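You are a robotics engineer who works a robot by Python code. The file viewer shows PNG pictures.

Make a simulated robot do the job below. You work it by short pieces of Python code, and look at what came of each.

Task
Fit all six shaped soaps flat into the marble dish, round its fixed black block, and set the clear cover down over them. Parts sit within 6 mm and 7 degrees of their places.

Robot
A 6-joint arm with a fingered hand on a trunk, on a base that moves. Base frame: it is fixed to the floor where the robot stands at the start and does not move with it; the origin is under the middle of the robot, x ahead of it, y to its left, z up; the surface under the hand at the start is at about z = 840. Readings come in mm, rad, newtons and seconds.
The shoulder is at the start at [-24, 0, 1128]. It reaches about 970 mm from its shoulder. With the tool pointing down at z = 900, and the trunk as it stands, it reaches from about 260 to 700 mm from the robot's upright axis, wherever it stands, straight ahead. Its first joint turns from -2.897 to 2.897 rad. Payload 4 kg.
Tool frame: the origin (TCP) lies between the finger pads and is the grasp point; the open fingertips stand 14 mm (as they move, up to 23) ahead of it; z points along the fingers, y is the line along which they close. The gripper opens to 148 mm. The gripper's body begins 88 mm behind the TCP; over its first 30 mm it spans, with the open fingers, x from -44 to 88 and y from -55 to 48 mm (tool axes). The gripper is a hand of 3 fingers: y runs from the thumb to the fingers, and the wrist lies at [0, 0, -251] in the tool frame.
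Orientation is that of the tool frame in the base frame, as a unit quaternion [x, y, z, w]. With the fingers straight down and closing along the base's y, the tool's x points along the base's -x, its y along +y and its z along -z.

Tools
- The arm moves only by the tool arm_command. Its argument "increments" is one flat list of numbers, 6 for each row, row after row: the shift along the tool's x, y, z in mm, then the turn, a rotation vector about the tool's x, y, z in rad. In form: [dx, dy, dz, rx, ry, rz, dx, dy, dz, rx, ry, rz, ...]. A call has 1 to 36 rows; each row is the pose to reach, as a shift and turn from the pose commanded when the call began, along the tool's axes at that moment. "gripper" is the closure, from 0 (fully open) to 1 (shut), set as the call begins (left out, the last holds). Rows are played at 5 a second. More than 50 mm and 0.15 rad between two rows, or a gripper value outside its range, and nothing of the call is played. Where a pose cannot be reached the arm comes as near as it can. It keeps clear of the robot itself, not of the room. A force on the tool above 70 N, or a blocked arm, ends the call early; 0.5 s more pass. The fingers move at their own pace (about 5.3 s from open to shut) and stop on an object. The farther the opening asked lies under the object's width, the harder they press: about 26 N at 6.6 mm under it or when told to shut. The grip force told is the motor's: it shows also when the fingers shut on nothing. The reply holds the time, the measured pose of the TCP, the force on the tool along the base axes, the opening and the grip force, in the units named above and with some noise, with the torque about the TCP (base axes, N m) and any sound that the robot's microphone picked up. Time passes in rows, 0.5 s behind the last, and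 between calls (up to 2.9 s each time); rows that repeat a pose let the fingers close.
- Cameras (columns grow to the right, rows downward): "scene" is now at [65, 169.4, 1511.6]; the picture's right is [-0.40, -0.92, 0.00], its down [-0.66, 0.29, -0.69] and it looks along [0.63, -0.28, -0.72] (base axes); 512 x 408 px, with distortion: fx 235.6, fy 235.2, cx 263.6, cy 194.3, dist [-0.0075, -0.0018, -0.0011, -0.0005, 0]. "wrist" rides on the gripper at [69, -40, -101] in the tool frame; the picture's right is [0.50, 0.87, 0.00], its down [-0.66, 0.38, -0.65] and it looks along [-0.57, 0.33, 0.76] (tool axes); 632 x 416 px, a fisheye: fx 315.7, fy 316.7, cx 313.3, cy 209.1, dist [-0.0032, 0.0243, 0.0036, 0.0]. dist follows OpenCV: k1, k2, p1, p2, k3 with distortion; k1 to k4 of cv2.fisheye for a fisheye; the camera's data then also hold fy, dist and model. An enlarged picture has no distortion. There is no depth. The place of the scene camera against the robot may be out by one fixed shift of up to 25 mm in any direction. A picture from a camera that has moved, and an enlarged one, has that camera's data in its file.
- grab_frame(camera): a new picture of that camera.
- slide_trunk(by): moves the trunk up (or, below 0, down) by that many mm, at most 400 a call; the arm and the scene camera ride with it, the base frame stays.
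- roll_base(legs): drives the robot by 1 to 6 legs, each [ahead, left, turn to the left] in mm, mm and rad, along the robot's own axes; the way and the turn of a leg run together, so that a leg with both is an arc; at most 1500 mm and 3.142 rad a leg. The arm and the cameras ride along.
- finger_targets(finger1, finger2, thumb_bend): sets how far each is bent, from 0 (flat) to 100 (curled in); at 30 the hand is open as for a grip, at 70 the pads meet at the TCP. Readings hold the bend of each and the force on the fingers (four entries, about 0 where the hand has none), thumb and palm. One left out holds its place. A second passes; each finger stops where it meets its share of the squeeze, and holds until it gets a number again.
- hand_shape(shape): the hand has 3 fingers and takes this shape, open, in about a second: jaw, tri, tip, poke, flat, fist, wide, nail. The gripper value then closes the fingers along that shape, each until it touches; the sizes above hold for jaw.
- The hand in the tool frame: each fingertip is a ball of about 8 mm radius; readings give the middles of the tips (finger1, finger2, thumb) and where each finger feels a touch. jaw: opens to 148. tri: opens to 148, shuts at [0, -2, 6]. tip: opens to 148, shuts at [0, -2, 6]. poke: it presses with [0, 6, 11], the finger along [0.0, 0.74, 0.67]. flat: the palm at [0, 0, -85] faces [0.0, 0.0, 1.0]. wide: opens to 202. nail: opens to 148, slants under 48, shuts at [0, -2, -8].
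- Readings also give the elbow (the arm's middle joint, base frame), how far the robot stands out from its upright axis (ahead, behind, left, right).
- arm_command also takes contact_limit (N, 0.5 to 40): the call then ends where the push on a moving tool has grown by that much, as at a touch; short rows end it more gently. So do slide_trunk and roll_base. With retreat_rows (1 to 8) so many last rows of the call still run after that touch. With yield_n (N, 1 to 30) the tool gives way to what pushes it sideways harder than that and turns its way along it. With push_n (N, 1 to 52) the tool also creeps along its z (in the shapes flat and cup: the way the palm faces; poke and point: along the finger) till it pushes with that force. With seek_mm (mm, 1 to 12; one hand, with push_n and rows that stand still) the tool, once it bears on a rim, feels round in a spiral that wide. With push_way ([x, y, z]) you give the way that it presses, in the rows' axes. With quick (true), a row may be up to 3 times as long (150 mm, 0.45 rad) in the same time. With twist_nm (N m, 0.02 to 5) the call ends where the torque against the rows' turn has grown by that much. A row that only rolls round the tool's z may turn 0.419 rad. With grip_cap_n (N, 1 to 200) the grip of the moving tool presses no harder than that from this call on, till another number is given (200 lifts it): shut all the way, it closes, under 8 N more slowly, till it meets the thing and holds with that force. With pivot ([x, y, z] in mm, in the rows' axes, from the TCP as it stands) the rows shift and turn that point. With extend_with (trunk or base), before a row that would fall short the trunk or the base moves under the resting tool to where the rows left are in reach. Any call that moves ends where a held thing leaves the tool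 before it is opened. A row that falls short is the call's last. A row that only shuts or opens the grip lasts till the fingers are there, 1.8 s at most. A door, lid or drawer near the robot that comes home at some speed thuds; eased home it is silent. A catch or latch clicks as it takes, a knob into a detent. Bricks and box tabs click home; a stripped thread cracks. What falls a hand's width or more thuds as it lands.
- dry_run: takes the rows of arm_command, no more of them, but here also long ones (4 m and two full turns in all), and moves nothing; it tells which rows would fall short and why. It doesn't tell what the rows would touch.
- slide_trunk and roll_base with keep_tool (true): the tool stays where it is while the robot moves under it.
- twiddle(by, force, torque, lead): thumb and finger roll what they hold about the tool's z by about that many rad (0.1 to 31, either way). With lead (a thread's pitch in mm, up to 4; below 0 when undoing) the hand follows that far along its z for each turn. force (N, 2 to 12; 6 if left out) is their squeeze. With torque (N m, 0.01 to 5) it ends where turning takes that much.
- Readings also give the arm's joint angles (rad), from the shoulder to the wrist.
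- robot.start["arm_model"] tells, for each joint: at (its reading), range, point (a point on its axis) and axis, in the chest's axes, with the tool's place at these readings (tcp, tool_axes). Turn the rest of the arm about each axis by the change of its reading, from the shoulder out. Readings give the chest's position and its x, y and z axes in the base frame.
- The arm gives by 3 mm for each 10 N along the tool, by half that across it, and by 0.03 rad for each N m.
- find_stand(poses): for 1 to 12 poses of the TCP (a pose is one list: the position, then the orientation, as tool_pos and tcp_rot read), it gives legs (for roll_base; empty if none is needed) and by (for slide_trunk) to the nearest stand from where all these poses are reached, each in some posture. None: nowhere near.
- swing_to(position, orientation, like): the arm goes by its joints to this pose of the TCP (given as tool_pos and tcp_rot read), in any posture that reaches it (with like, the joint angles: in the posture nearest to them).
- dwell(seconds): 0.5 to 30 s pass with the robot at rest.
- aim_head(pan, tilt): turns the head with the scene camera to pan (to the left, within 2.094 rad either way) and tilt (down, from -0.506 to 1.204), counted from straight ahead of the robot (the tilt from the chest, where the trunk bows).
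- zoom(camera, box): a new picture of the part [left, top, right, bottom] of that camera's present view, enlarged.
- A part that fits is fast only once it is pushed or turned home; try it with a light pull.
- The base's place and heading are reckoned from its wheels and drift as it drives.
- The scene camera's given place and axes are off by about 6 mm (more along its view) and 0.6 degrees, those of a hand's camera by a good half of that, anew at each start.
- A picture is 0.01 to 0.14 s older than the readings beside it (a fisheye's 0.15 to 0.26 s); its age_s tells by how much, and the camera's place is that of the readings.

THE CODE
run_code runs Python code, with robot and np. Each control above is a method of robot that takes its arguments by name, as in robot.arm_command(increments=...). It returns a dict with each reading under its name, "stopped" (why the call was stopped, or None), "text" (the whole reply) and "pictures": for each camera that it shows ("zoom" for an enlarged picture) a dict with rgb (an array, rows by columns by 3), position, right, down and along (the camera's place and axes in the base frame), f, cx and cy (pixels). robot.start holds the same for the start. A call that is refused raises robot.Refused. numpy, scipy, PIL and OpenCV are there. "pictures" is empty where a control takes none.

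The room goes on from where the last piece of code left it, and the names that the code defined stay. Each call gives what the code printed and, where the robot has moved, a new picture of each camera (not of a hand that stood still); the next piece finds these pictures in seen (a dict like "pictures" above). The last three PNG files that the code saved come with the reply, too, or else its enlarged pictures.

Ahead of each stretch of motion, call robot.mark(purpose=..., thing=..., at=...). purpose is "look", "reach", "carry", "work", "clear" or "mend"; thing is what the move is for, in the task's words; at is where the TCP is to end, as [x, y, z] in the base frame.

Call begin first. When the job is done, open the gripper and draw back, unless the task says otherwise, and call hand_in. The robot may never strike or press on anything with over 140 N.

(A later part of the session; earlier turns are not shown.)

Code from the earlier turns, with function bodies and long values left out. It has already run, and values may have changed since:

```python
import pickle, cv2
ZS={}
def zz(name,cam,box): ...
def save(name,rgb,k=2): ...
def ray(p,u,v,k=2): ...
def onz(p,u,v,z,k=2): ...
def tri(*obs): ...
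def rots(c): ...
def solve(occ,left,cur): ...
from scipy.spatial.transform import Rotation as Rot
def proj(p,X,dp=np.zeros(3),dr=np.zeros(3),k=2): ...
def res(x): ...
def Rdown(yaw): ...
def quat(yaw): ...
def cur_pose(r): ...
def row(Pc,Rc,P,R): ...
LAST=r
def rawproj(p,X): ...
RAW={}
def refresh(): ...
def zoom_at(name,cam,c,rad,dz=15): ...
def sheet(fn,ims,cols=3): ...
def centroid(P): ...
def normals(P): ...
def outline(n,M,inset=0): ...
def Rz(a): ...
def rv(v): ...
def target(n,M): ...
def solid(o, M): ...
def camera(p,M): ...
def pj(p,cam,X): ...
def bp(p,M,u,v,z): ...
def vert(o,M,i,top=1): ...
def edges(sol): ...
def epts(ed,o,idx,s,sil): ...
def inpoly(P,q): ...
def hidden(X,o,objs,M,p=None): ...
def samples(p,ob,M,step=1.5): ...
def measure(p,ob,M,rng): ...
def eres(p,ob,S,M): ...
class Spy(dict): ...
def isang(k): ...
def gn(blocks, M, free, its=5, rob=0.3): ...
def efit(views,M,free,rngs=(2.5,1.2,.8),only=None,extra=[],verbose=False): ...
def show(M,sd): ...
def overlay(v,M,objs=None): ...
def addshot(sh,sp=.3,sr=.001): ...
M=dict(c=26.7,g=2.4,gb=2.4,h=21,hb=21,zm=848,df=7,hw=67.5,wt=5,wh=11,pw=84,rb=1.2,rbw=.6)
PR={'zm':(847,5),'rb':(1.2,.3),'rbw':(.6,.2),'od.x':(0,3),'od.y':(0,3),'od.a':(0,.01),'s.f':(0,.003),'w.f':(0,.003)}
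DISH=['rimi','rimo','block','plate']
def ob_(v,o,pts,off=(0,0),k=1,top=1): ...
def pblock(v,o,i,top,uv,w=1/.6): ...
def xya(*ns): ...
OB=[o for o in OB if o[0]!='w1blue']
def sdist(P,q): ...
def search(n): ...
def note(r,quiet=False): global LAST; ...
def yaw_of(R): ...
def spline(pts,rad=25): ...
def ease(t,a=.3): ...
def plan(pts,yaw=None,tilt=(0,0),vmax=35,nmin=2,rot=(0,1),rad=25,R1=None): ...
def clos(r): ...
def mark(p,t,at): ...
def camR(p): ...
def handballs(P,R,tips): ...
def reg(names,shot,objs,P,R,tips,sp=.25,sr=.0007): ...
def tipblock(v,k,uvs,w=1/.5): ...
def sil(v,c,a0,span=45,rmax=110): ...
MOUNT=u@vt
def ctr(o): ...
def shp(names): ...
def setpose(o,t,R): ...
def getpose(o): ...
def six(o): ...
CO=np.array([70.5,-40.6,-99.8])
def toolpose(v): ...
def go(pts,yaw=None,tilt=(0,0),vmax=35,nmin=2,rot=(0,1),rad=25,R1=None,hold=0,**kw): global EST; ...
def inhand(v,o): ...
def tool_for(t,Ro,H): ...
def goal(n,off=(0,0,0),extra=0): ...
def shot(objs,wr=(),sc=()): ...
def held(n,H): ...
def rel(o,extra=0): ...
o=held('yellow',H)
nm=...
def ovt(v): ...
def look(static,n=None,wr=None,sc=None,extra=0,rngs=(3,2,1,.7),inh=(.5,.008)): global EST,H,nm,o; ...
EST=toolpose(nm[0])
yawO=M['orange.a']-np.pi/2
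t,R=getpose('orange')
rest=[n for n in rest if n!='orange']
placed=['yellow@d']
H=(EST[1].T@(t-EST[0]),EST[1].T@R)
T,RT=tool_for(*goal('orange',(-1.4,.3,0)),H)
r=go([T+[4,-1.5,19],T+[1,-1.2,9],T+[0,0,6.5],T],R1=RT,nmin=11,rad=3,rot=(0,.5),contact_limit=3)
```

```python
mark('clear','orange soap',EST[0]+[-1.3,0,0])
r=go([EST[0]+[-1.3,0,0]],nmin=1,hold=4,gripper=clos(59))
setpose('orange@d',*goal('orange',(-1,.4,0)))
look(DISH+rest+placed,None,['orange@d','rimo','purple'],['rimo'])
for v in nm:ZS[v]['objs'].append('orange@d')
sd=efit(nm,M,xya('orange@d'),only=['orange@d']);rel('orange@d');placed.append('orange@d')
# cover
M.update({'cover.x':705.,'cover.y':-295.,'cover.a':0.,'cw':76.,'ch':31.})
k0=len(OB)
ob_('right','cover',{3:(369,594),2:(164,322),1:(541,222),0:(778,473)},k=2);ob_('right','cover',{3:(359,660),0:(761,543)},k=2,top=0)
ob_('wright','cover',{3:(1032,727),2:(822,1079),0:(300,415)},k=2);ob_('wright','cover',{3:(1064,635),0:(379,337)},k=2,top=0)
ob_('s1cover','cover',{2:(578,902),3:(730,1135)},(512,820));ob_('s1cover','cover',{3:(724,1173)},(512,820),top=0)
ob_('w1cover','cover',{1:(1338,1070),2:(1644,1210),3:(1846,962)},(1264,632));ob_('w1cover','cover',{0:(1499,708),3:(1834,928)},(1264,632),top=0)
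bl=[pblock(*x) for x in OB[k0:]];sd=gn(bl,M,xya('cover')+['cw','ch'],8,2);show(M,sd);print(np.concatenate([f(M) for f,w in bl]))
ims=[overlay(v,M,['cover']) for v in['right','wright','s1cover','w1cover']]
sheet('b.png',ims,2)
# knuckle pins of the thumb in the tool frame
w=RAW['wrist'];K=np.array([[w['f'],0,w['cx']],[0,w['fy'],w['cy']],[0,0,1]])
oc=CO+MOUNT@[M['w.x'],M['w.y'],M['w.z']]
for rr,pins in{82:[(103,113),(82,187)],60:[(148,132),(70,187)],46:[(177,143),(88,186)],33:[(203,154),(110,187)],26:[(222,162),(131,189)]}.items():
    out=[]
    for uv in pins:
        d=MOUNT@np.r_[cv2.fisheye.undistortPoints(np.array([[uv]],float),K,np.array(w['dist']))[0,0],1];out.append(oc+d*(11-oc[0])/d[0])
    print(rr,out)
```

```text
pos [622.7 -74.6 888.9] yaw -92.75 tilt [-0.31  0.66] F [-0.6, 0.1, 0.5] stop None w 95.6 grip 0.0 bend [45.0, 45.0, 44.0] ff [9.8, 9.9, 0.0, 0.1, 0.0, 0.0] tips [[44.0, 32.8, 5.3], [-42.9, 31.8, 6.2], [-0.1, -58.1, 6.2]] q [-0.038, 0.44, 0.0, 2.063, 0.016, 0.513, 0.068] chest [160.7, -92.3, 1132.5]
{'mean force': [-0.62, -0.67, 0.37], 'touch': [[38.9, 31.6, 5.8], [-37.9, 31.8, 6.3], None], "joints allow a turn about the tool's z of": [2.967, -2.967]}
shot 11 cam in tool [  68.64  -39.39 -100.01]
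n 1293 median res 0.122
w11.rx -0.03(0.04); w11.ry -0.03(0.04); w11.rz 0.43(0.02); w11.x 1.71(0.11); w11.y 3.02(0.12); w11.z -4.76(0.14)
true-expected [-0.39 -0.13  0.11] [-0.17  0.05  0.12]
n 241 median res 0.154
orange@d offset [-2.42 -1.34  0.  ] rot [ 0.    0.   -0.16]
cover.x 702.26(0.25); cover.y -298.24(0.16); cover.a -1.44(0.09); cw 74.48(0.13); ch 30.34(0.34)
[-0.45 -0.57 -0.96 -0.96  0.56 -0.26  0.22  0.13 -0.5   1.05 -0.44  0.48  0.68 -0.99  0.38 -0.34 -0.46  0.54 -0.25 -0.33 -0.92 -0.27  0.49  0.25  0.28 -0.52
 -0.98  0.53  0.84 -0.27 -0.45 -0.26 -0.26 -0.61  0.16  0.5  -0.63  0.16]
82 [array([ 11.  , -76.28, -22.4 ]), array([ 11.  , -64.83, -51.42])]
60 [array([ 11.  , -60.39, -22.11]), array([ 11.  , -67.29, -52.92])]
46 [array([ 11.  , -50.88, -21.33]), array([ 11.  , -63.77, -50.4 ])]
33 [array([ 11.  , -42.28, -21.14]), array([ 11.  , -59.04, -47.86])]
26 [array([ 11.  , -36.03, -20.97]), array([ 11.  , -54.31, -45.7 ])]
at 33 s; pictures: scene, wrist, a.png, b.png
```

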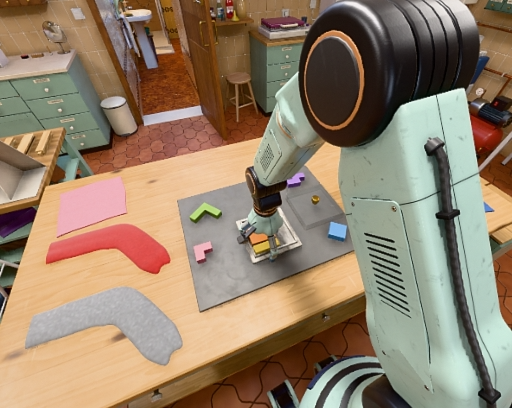

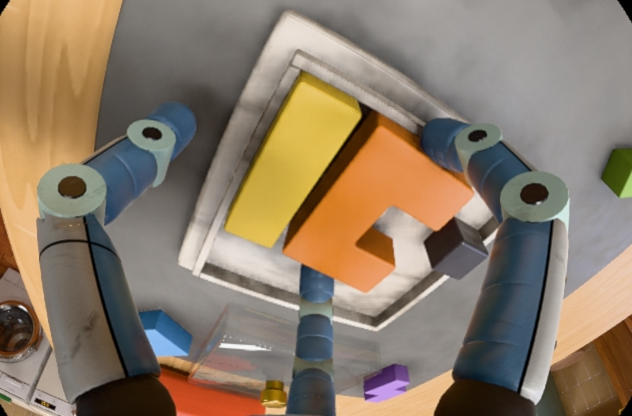

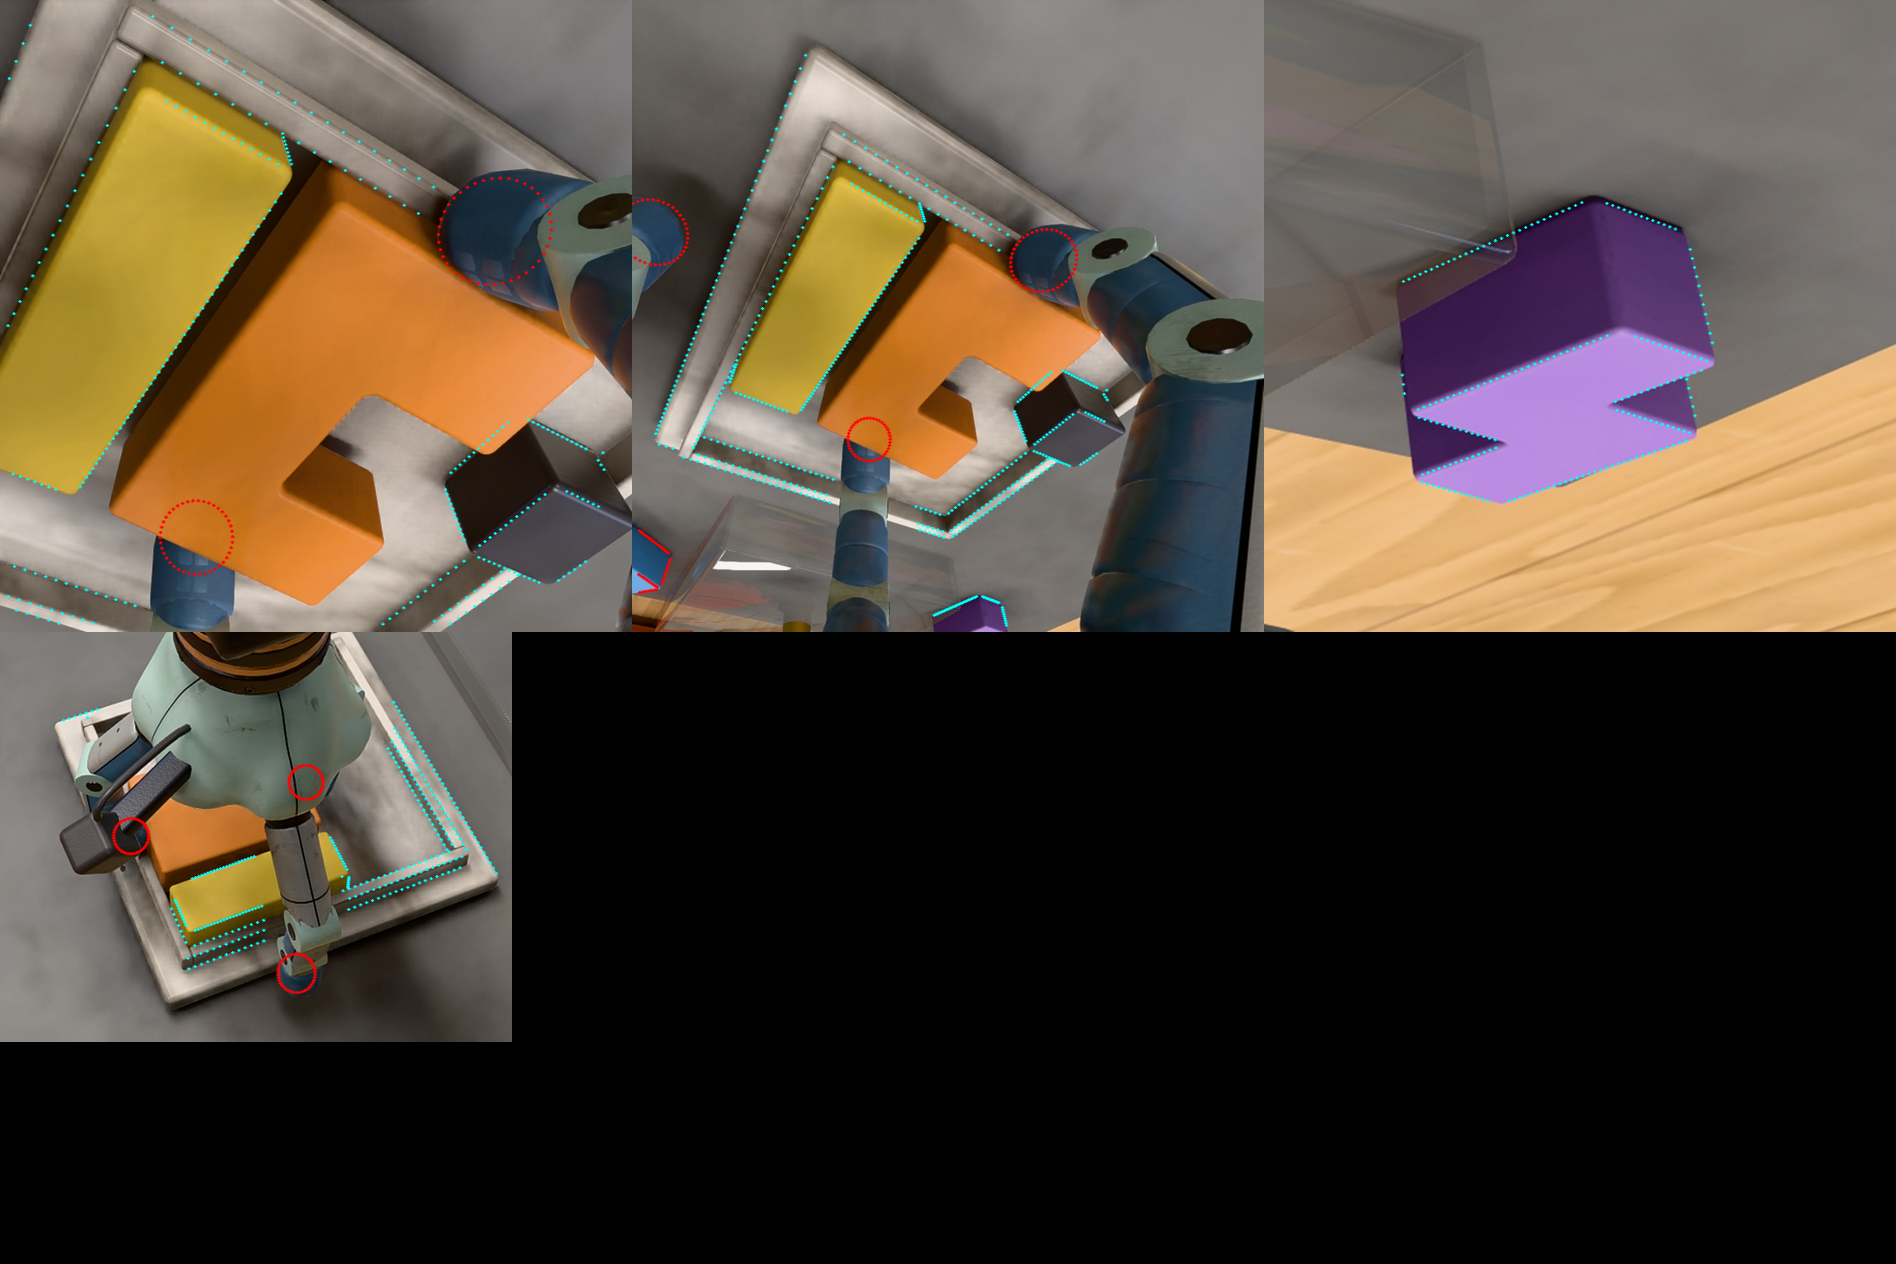

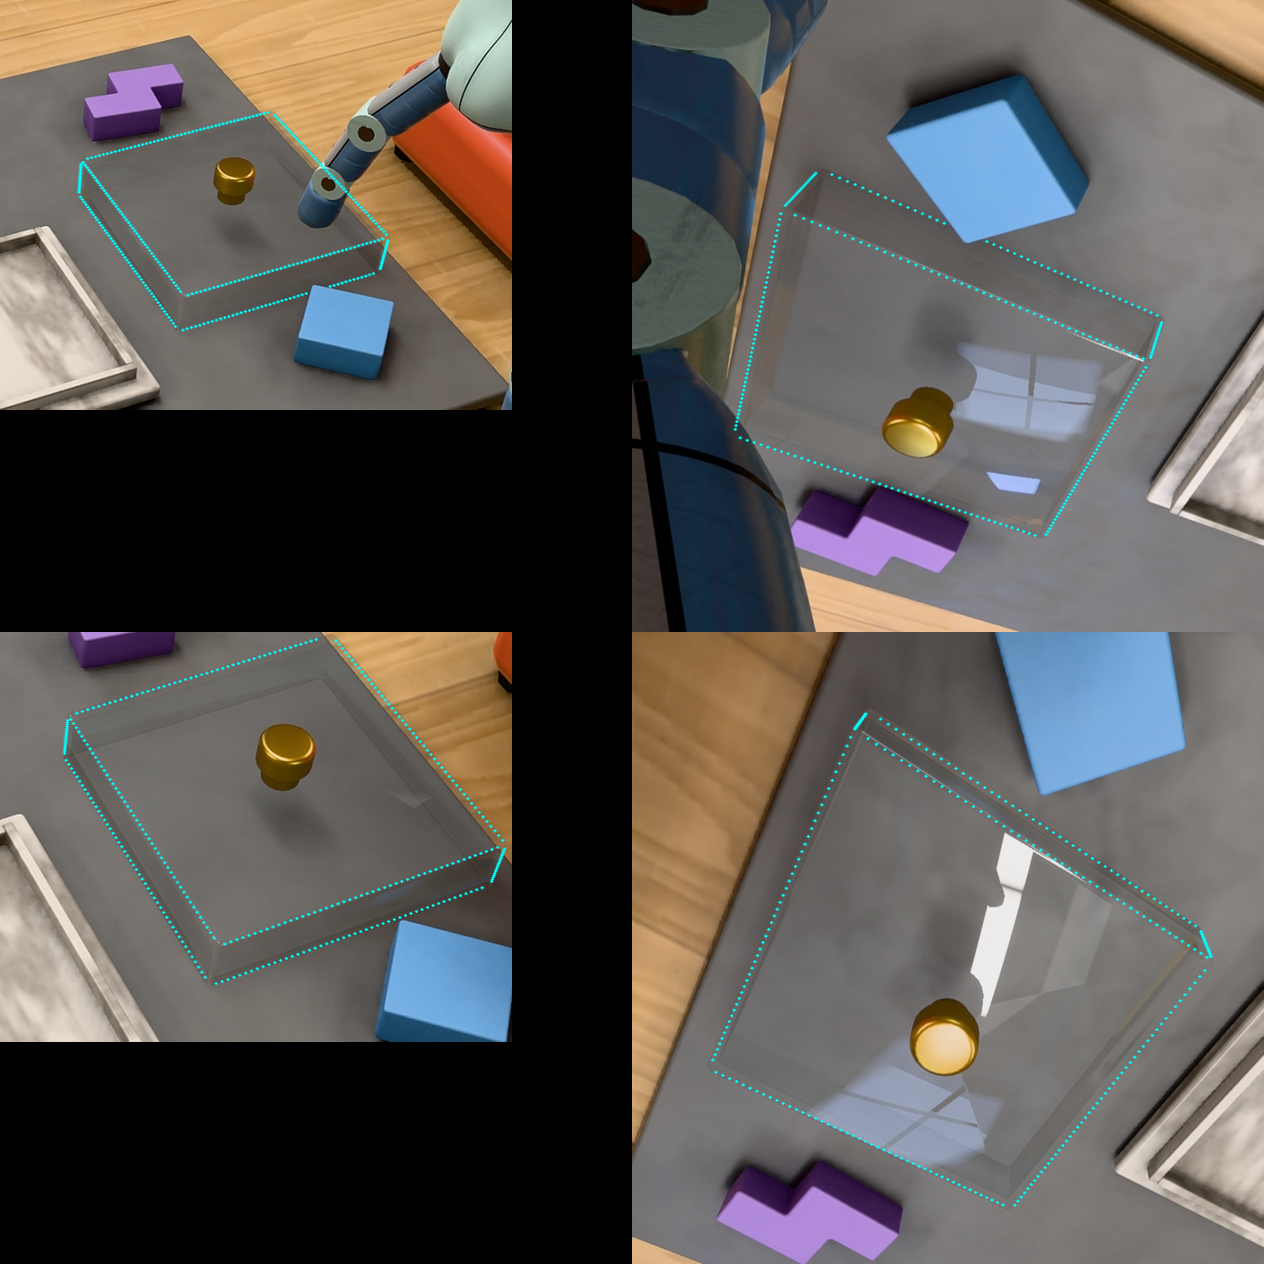

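```python
placed=['yellow@d']
for v in nm:ZS[v]['objs'].remove('orange@d')
r=note(robot.dwell(seconds=.5))
H=(H[0]+[0,8,0],H[1])
look(DISH+rest+placed,'orange',['rimo','yellow@d'],['rimo'],inh=(4,.15))
```

```text
pos [622.9 -74.4 888.9] yaw -92.75 tilt [-0.31  0.49] F [0.0, -0.8, -0.1] stop None w 99.4 grip 0.1 bend [43.0, 43.0, 44.0] ff [0.0, 0.0, 0.1, 0.1, 0.0, 0.0] tips [[49.7, 29.0, 6.3], [-50.2, 29.2, 5.9], [-0.1, -58.1, 6.2]] q [-0.038, 0.44, 0.0, 2.063, 0.014, 0.513, 0.07] chest [160.7, -92.2, 1132.5]
{'mean force': [0.16, -0.09, -0.15]}
shot 12 cam in tool [  68.24  -39.68 -100.5 ]
n 1396 median res 0.116
w12.rx -0.07(0.05); w12.ry -0.03(0.05); w12.rz 0.41(0.03); w12.x 1.75(0.12); w12.y 3.14(0.12); w12.z -4.79(0.17)
true-expected [0.01 0.07 0.23] [-0.03 -0.03  0.01]
orange@h12 offset [4.92 0.19 4.28] rot [ 0.08 -0.05  0.09]
n 588 median res 0.047
orange@h12 offset [1.17 0.41 0.15] rot [-0.39  0.03 -0.38]
at 34 s; pictures: scene, wrist, a.png
```

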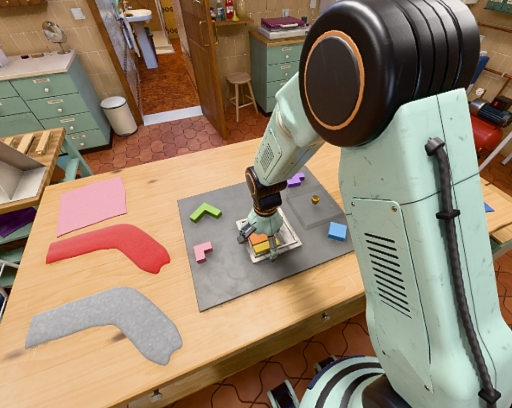

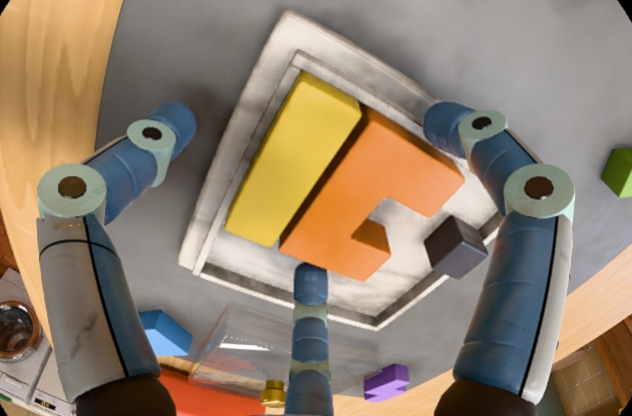

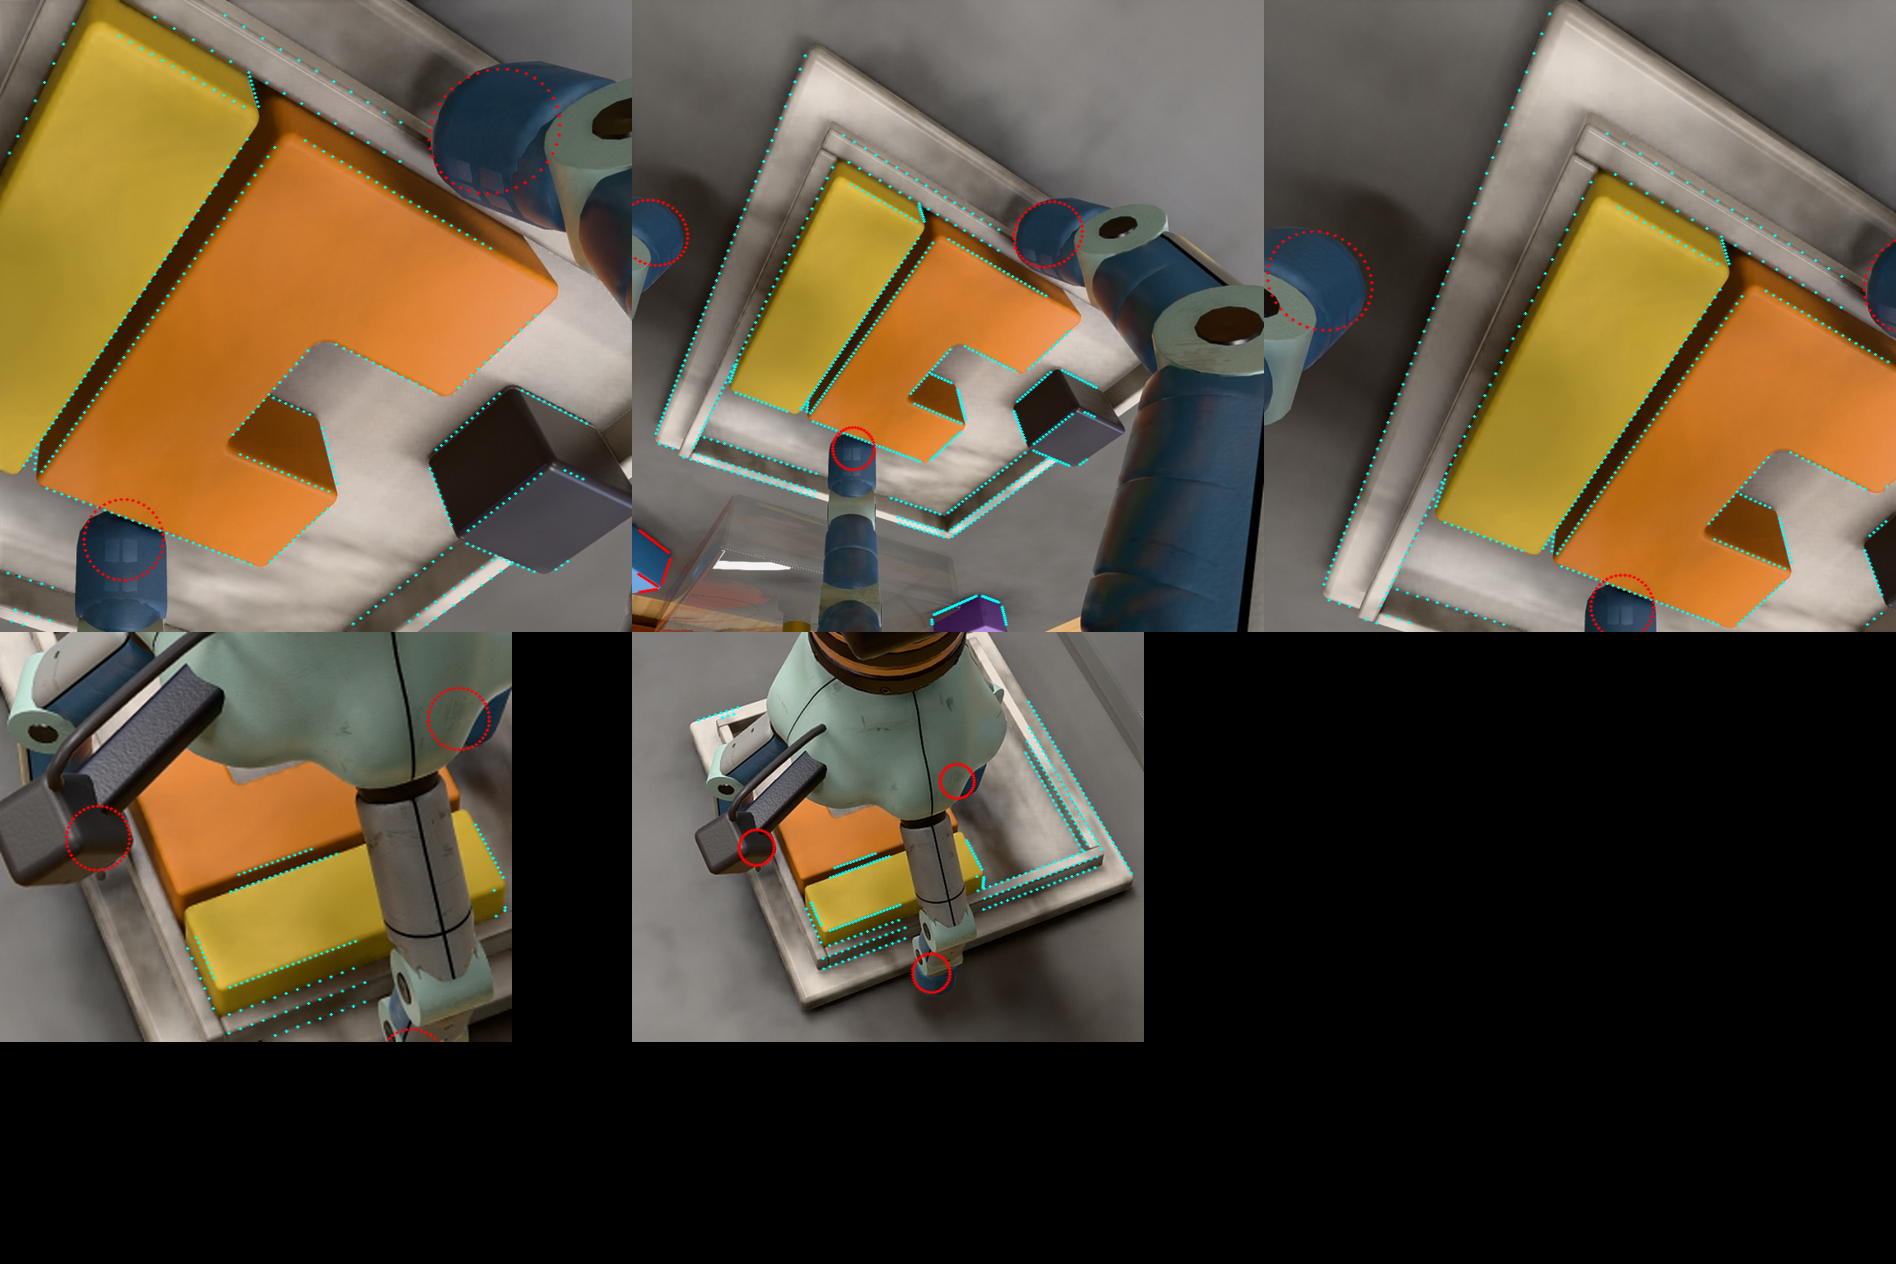

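```python
def dishpt(x,y,z):return np.array([M['dish.x'],M['dish.y'],M['zm']+M['df']])+Rz(M['dish.a'])@[x,y,z]
th=EST[1]@LAST['fingertips'][2]
A=dishpt(2,26.5,16.5)-th;B=dishpt(-7.6,26.5,16.5)-th
mark('mend','orange soap',B)
r=go([EST[0]+[0,0,22],A+[0,0,23],A],nmin=9,rad=9,vmax=25)
r=go([B],nmin=5,contact_limit=3)
setpose('orange@d',*goal('orange',(-1.5,.4,0)))
look(DISH+rest+placed,None,['orange@d','rimo','purple'],['rimo'])
for v in nm:ZS[v]['objs'].append('orange@d')
sd=efit(nm,M,xya('orange@d','yellow@d'),only=['orange@d','yellow@d']);rel('orange@d');rel('yellow@d');placed.append('orange@d')
sheet('a.png',[ovt(v) for v in nm],2)
```

```text
pos [725.9 -78.9 886.8] yaw -92.75 tilt [-0.63  0.66] F [0.6, 0.9, -0.3] stop None w 99.4 grip 0.1 bend [43.0, 43.0, 44.0] ff [0.0, 0.0, 0.0, 0.0, 0.1, 0.0] tips [[49.7, 29.0, 6.3], [-50.2, 29.2, 5.9], [-0.1, -58.1, 6.2]] q [-0.021, 0.627, 0.0, 1.676, 0.014, 0.721, 0.054] chest [160.8, -92.2, 1132.5]
{"joints allow a turn about the tool's z of": [2.967, -2.967]}
pos [714.7 -80.4 886.6] yaw -92.75 tilt [-0.55  0.58] F [1.0, -0.6, -0.4] stop None w 99.1 grip 0.1 bend [43.0, 43.0, 44.0] ff [0.0, 0.0, 0.0, 0.1, 0.3, 0.0] tips [[49.7, 29.0, 6.3], [-50.2, 29.2, 5.9], [-0.1, -58.1, 6.2]] q [-0.023, 0.606, 0.0, 1.717, 0.014, 0.698, 0.054] chest [160.7, -92.2, 1132.5]
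{'touch': [None, None, [-0.3, -67.3, 2.9]], "joints allow a turn about the tool's z of": [2.967, -2.967]}
shot 13 cam in tool [  68.41  -39.21 -100.15]
n 1400 median res 0.124
w13.rx 0.04(0.08); w13.ry -0.19(0.10); w13.rz 0.41(0.02); w13.x 3.13(0.25); w13.y 4.42(0.16); w13.z -3.61(0.16)
true-expected [ 2.35  0.1  -0.09] [0.1  0.12 0.06]
n 747 median res 0.141
orange@d offset [-0.64  0.42  0.  ] rot [ 0.    0.   -0.56]
yellow@d offset [-1.01  0.69  0.  ] rot [ 0.    0.   -0.03]
at 37 s; pictures: scene, wrist, a.png
```

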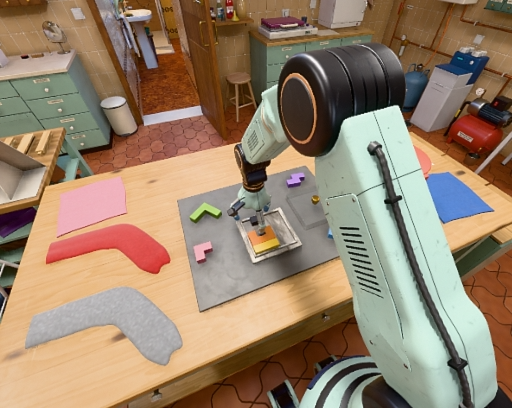

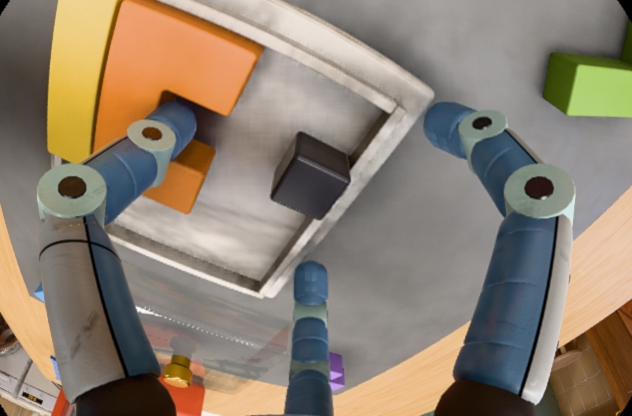

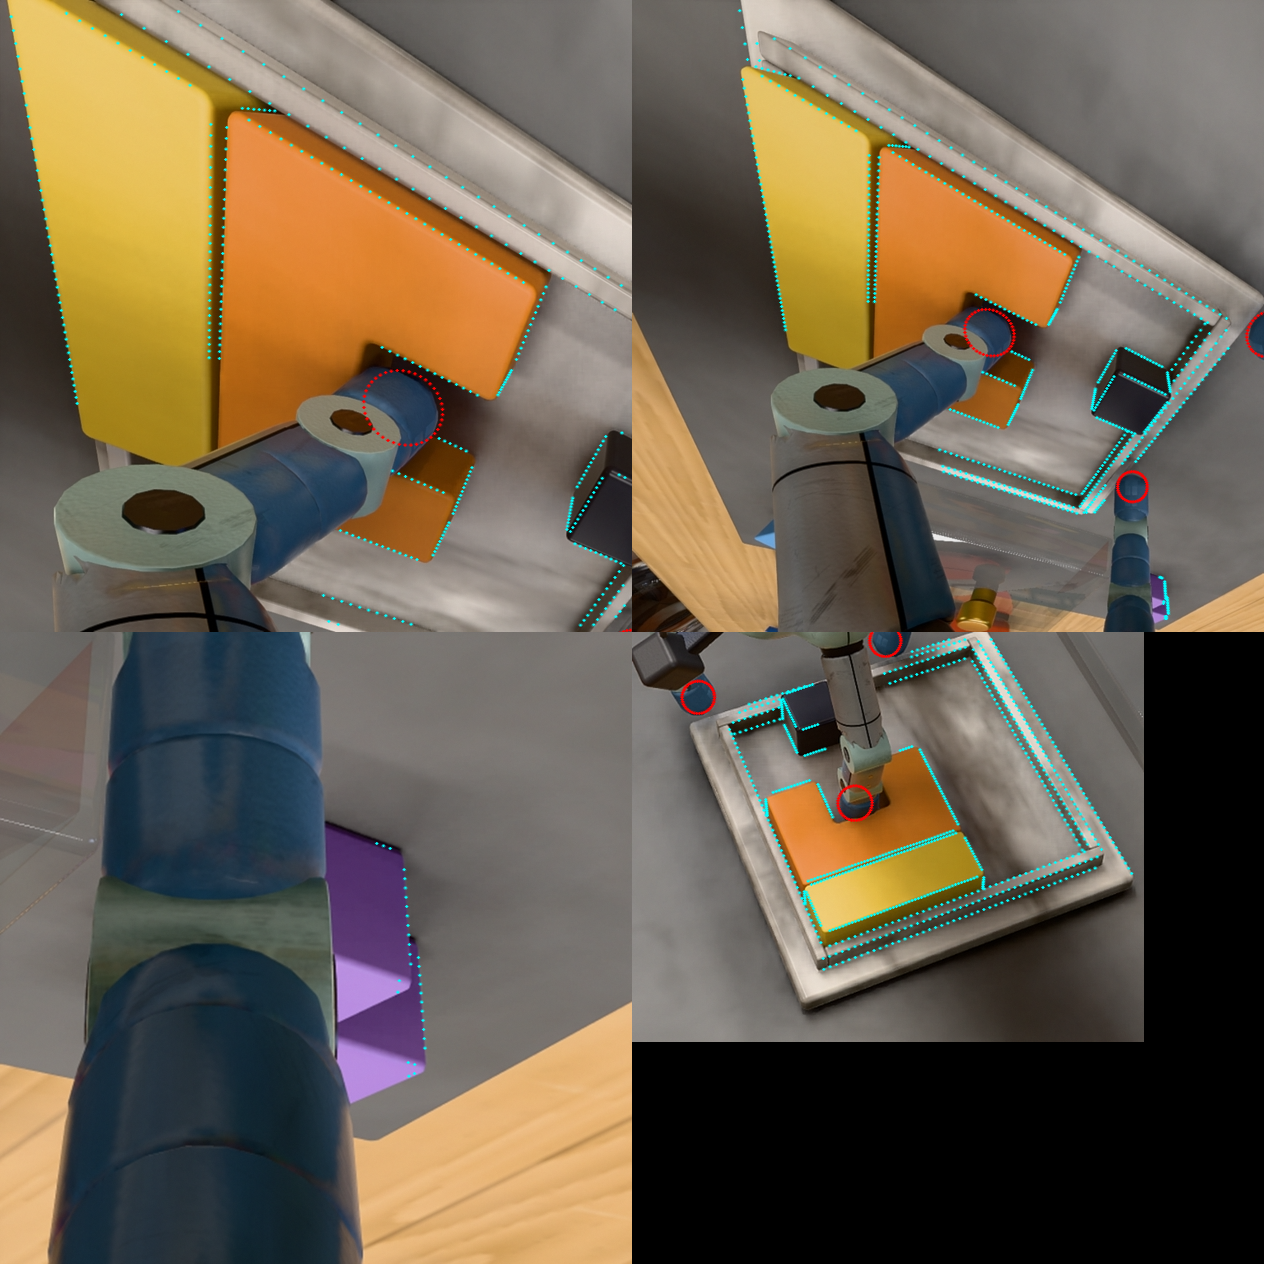

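```python
r=go([EST[0]+Rz(M['dish.a'])@[-2.2,0,0]],nmin=2,contact_limit=3)
def pinch(n,a_free,d,z):
    t,R=getpose(n);T=t+R@[d*np.cos(a_free),d*np.sin(a_free),0];T[2]=z;return T
yawP=M['purple.a']-np.radians(150);T=pinch('purple',0,19.4,871.8)
mark('reach','purple soap',T)
r=go([EST[0]+[5,0,38],T+[0,0,48],T+[0,0,22]],yawP,rot=(.2,1),rad=20,vmax=35,gripper=clos(44.5))
look(DISH+rest+placed,None,['purple',((760,-300,870),70)],['rimo','purple'],rngs=(6,4,2,1,.7))
efit(nm,M,xya('orange@d','yellow@d'),only=['orange@d','yellow@d']);rel('orange@d');rel('yellow@d');print(EST[0])
```

```text
pos [713.3 -80.3 887.1] yaw -92.75 tilt [-0.63  0.66] F [2.7, -1.1, 0.9] stop None w 100.7 grip 0.1 bend [43.0, 43.0, 43.0] ff [0.0, 0.0, 0.0, 0.0, 2.1, 0.0] tips [[49.7, 29.0, 6.3], [-50.2, 29.2, 5.9], [-0.2, -57.1, 4.9]] q [-0.021, 0.602, 0.0, 1.724, 0.014, 0.696, 0.054] chest [160.9, -92.2, 1132.5]
{'touch': [None, None, [-0.6, -65.0, 4.3]], "joints allow a turn about the tool's z of": [2.967, -2.967]}
pos [ 844.8 -289.5  898. ] yaw -69.64 tilt [0. 0.] F [0.0, -0.8, 0.1] stop None w 73.1 grip 0.0 bend [50.0, 50.0, 50.0] ff [0.0, 0.1, 0.0, 0.0, 0.0, 0.1] tips [[38.9, 21.5, 6.2], [-37.7, 22.3, 5.5], [0.3, -44.5, 5.8]] q [0.291, 0.997, 0.0, 0.876, 0.04, 1.145, -0.665] chest [160.6, -92.2, 1132.5]
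{"joints allow a turn about the tool's z of": [3.665, -2.269]}
shot 14 cam in tool [ 69.08 -39.85 -99.3 ]
n 1474 median res 0.124
w14.rx 0.27(0.21); w14.ry 0.20(0.24); w14.rz -0.12(0.15); w14.x 3.78(0.57); w14.y 2.44(0.55); w14.z -2.35(0.51)
true-expected [-2.08 -2.25  0.91] [ 0.2   0.24 -0.24]
n 311 median res 0.100
orange@d offset [-1.75  0.37  0.  ] rot [ 0.    0.   -0.07]
yellow@d offset [-0.96  0.79  0.  ] rot [0.   0.   0.09]
[ 849.23 -287.93  894.71]
at 41 s; pictures: scene, wrist, a.png
```

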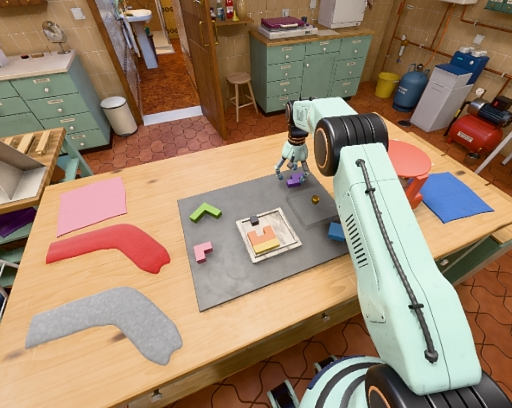

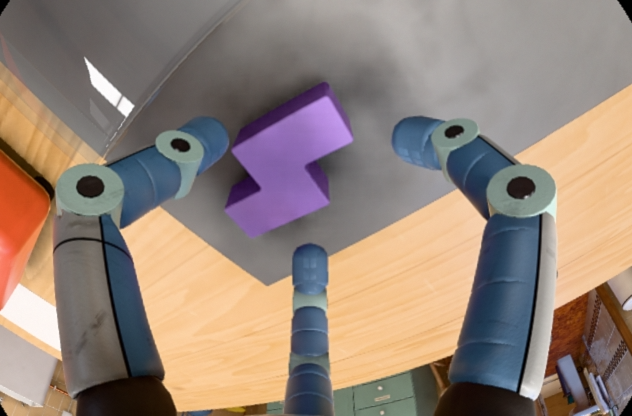

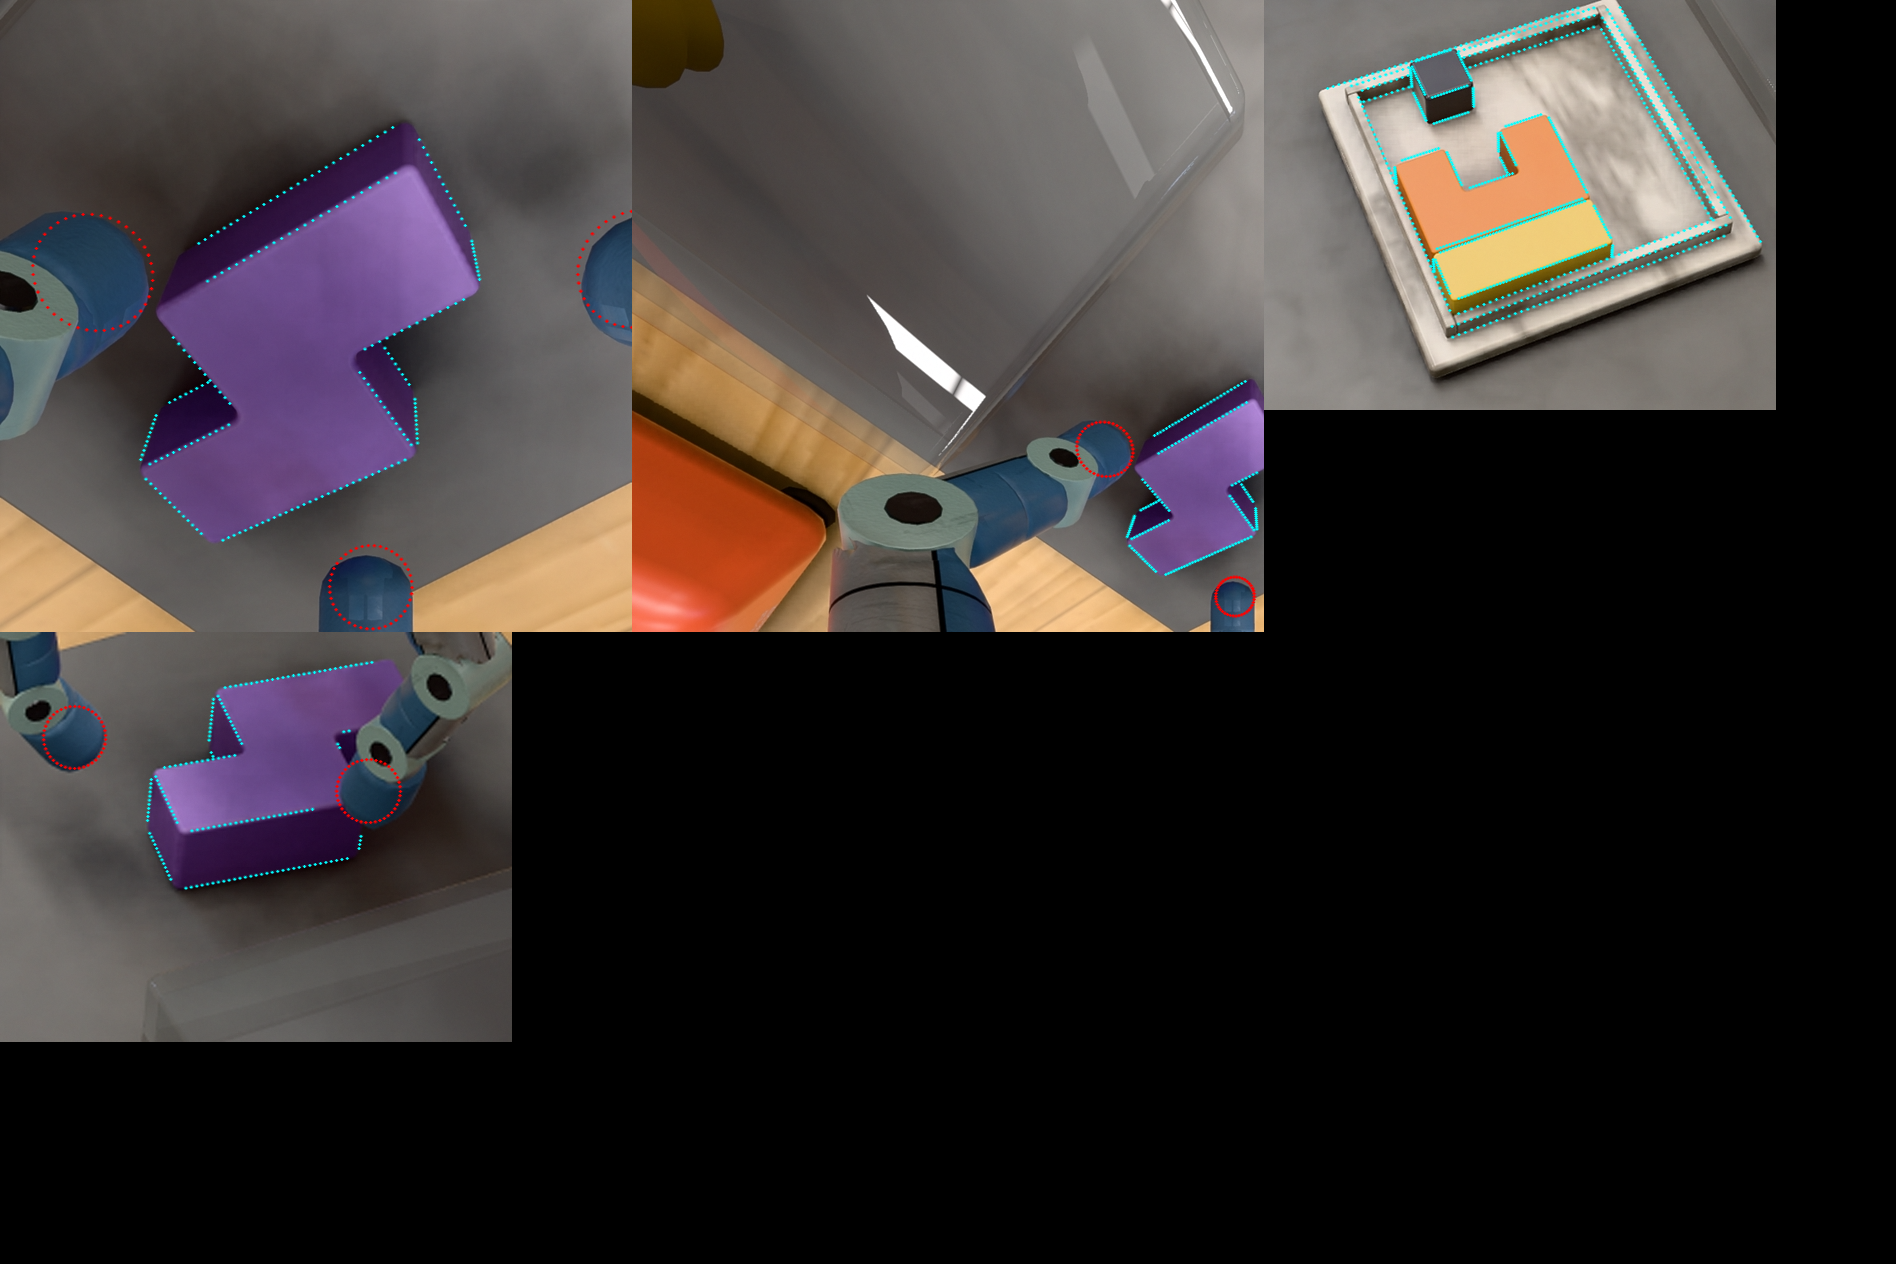

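```python
T=pinch('purple',0,19.4,872.0)
mark('reach','purple soap',T)
r=go([T+[0,0,14],T],yawP,nmin=5,rad=8,contact_limit=5)
look(DISH+rest+placed,None,['purple'],['rimo','purple'],rngs=(4,2,1,.7))
def tipsin(ob):
    t,R=getpose(ob);print('tips in',ob,[R.T@(EST[0]+EST[1]@x-t) for x in LAST['fingertips']])
tipsin('purple')
```

```text
pos [ 848.7 -285.4  875.3] yaw -69.64 tilt [-0.09  0.07] F [-0.8, 0.8, -0.2] stop None w 73.1 grip 0.0 bend [50.0, 50.0, 50.0] ff [0.0, 0.0, 0.1, 0.0, 0.1, 0.1] tips [[38.9, 21.5, 6.2], [-37.7, 22.3, 5.5], [0.3, -44.5, 5.8]] q [0.283, 1.035, 0.0, 0.866, 0.038, 1.117, -0.656] chest [160.8, -92.2, 1132.5]
{"joints allow a turn about the tool's z of": [3.665, -2.269]}
shot 15 cam in tool [ 69.82 -40.07 -99.64]
n 1253 median res 0.122
w15.rx 0.05(0.23); w15.ry 0.07(0.24); w15.rz 0.22(0.17); w15.x 2.41(0.53); w15.y 1.22(0.50); w15.z -2.41(0.54)
true-expected [0.45 1.13 0.63] [ 0.07  0.17 -0.03]
tips in purple [array([65.04,  0.56, 17.15]), array([ -0.93, -38.39,  17.68]), array([-1.37, 38.46, 17.62])]
at 43 s; pictures: scene, wrist, a.png
```

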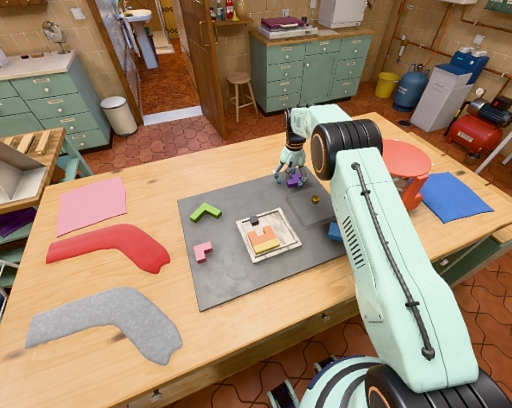

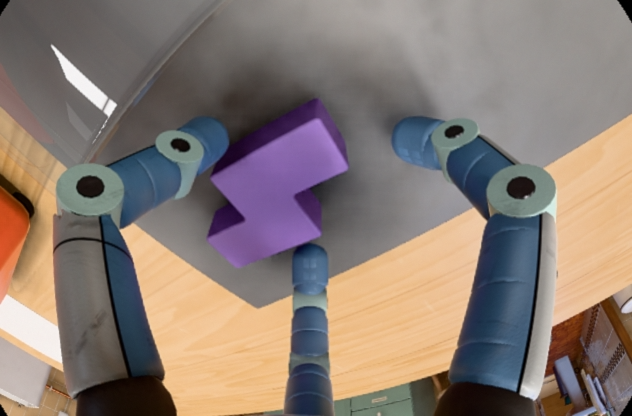

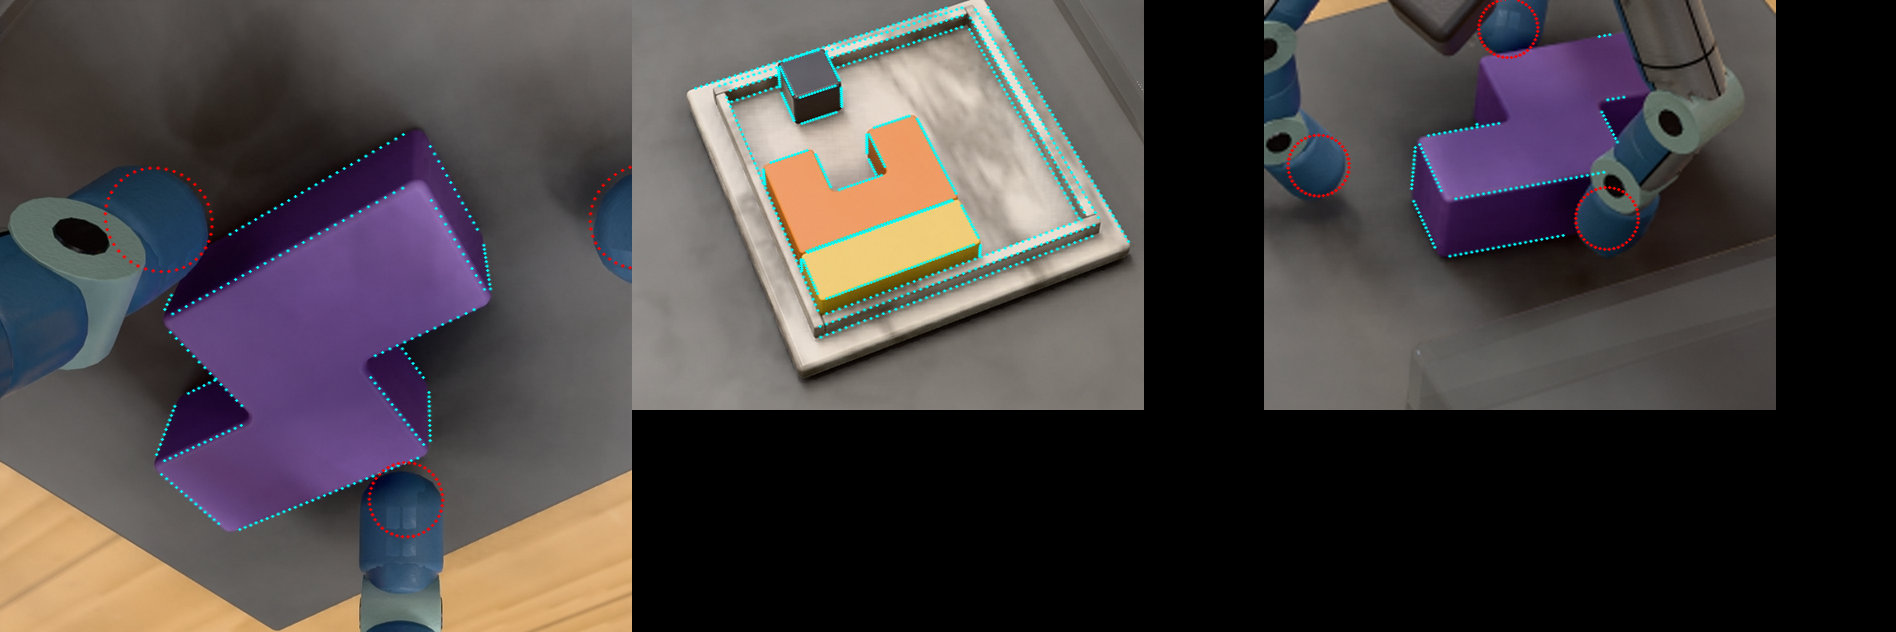

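```python
t,R=getpose('purple')
r=go([EST[0]+R@[-1.3,0,-.7]],nmin=1,hold=4,gripper=clos(35),grip_cap_n=8)
rest=[n for n in rest if n!='purple']
H=(EST[1].T@(t-EST[0]),EST[1].T@R)
def look_inhand(n,inh=(3,.08),sc=True):
    global H,nm,o
    o=held(n,H);nm=shot([o],[(ctr(o),50)],[(ctr(o),55)] if sc else [])
    Pt,Rt=toolpose(nm[0]);setpose(o,Pt+Rt@H[0],Rt@H[1])
    for k in six(o):PR[k]=(M[k],inh[1] if isang(k) else inh[0])
    efit(nm[:1],M,six(o),rngs=(4,3,2,1,.7));H2=inhand(nm[0],o)
    print('in hand',H2[0],'change',H2[0]-H[0],np.degrees(Rot.from_matrix(H2[1]@H[1].T).as_rotvec()));H=H2
    print('tips',[H[1].T@(np.array(x)-H[0]) for x in LAST['fingertips']])
    sheet('a.png',[ovt(v) for v in nm])
look_inhand('purple')
```

```text
pos [ 847.8 -286.5  874.2] yaw -69.64 tilt [0.07 0.09] F [0.8, -0.1, -0.1] stop None w 53.5 grip 6.0 bend [60.0, 55.0, 55.0] ff [2.8, 7.6, 0.0, 0.0, 7.8, 0.0] tips [[24.5, 13.8, 3.8], [-30.5, 20.7, 5.0], [-0.4, -35.0, 6.1]] q [0.286, 1.037, 0.0, 0.864, 0.04, 1.117, -0.658] chest [160.8, -92.2, 1132.5]
{'mean force': [-0.13, -0.12, -0.1], 'touch': [[19.6, 10.1, 4.0], [-26.4, 15.3, 5.9], [-3.2, -30.1, 6.4]], "joints allow a turn about the tool's z of": [3.665, -2.269]}
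shot 16 cam in tool [ 68.83 -40.14 -99.29]
n 185 median res 0.138
in hand [-15.67  -6.82  20.52] change [ 0.96  2.98 -2.07] [-1.45  1.01 -1.81]
tips [array([45.59,  0.5 , 15.51]), array([  0.33, -31.52,  15.  ]), array([ 0.57, 31.8 , 14.95])]
at 44 s; pictures: scene, wrist, a.png
```

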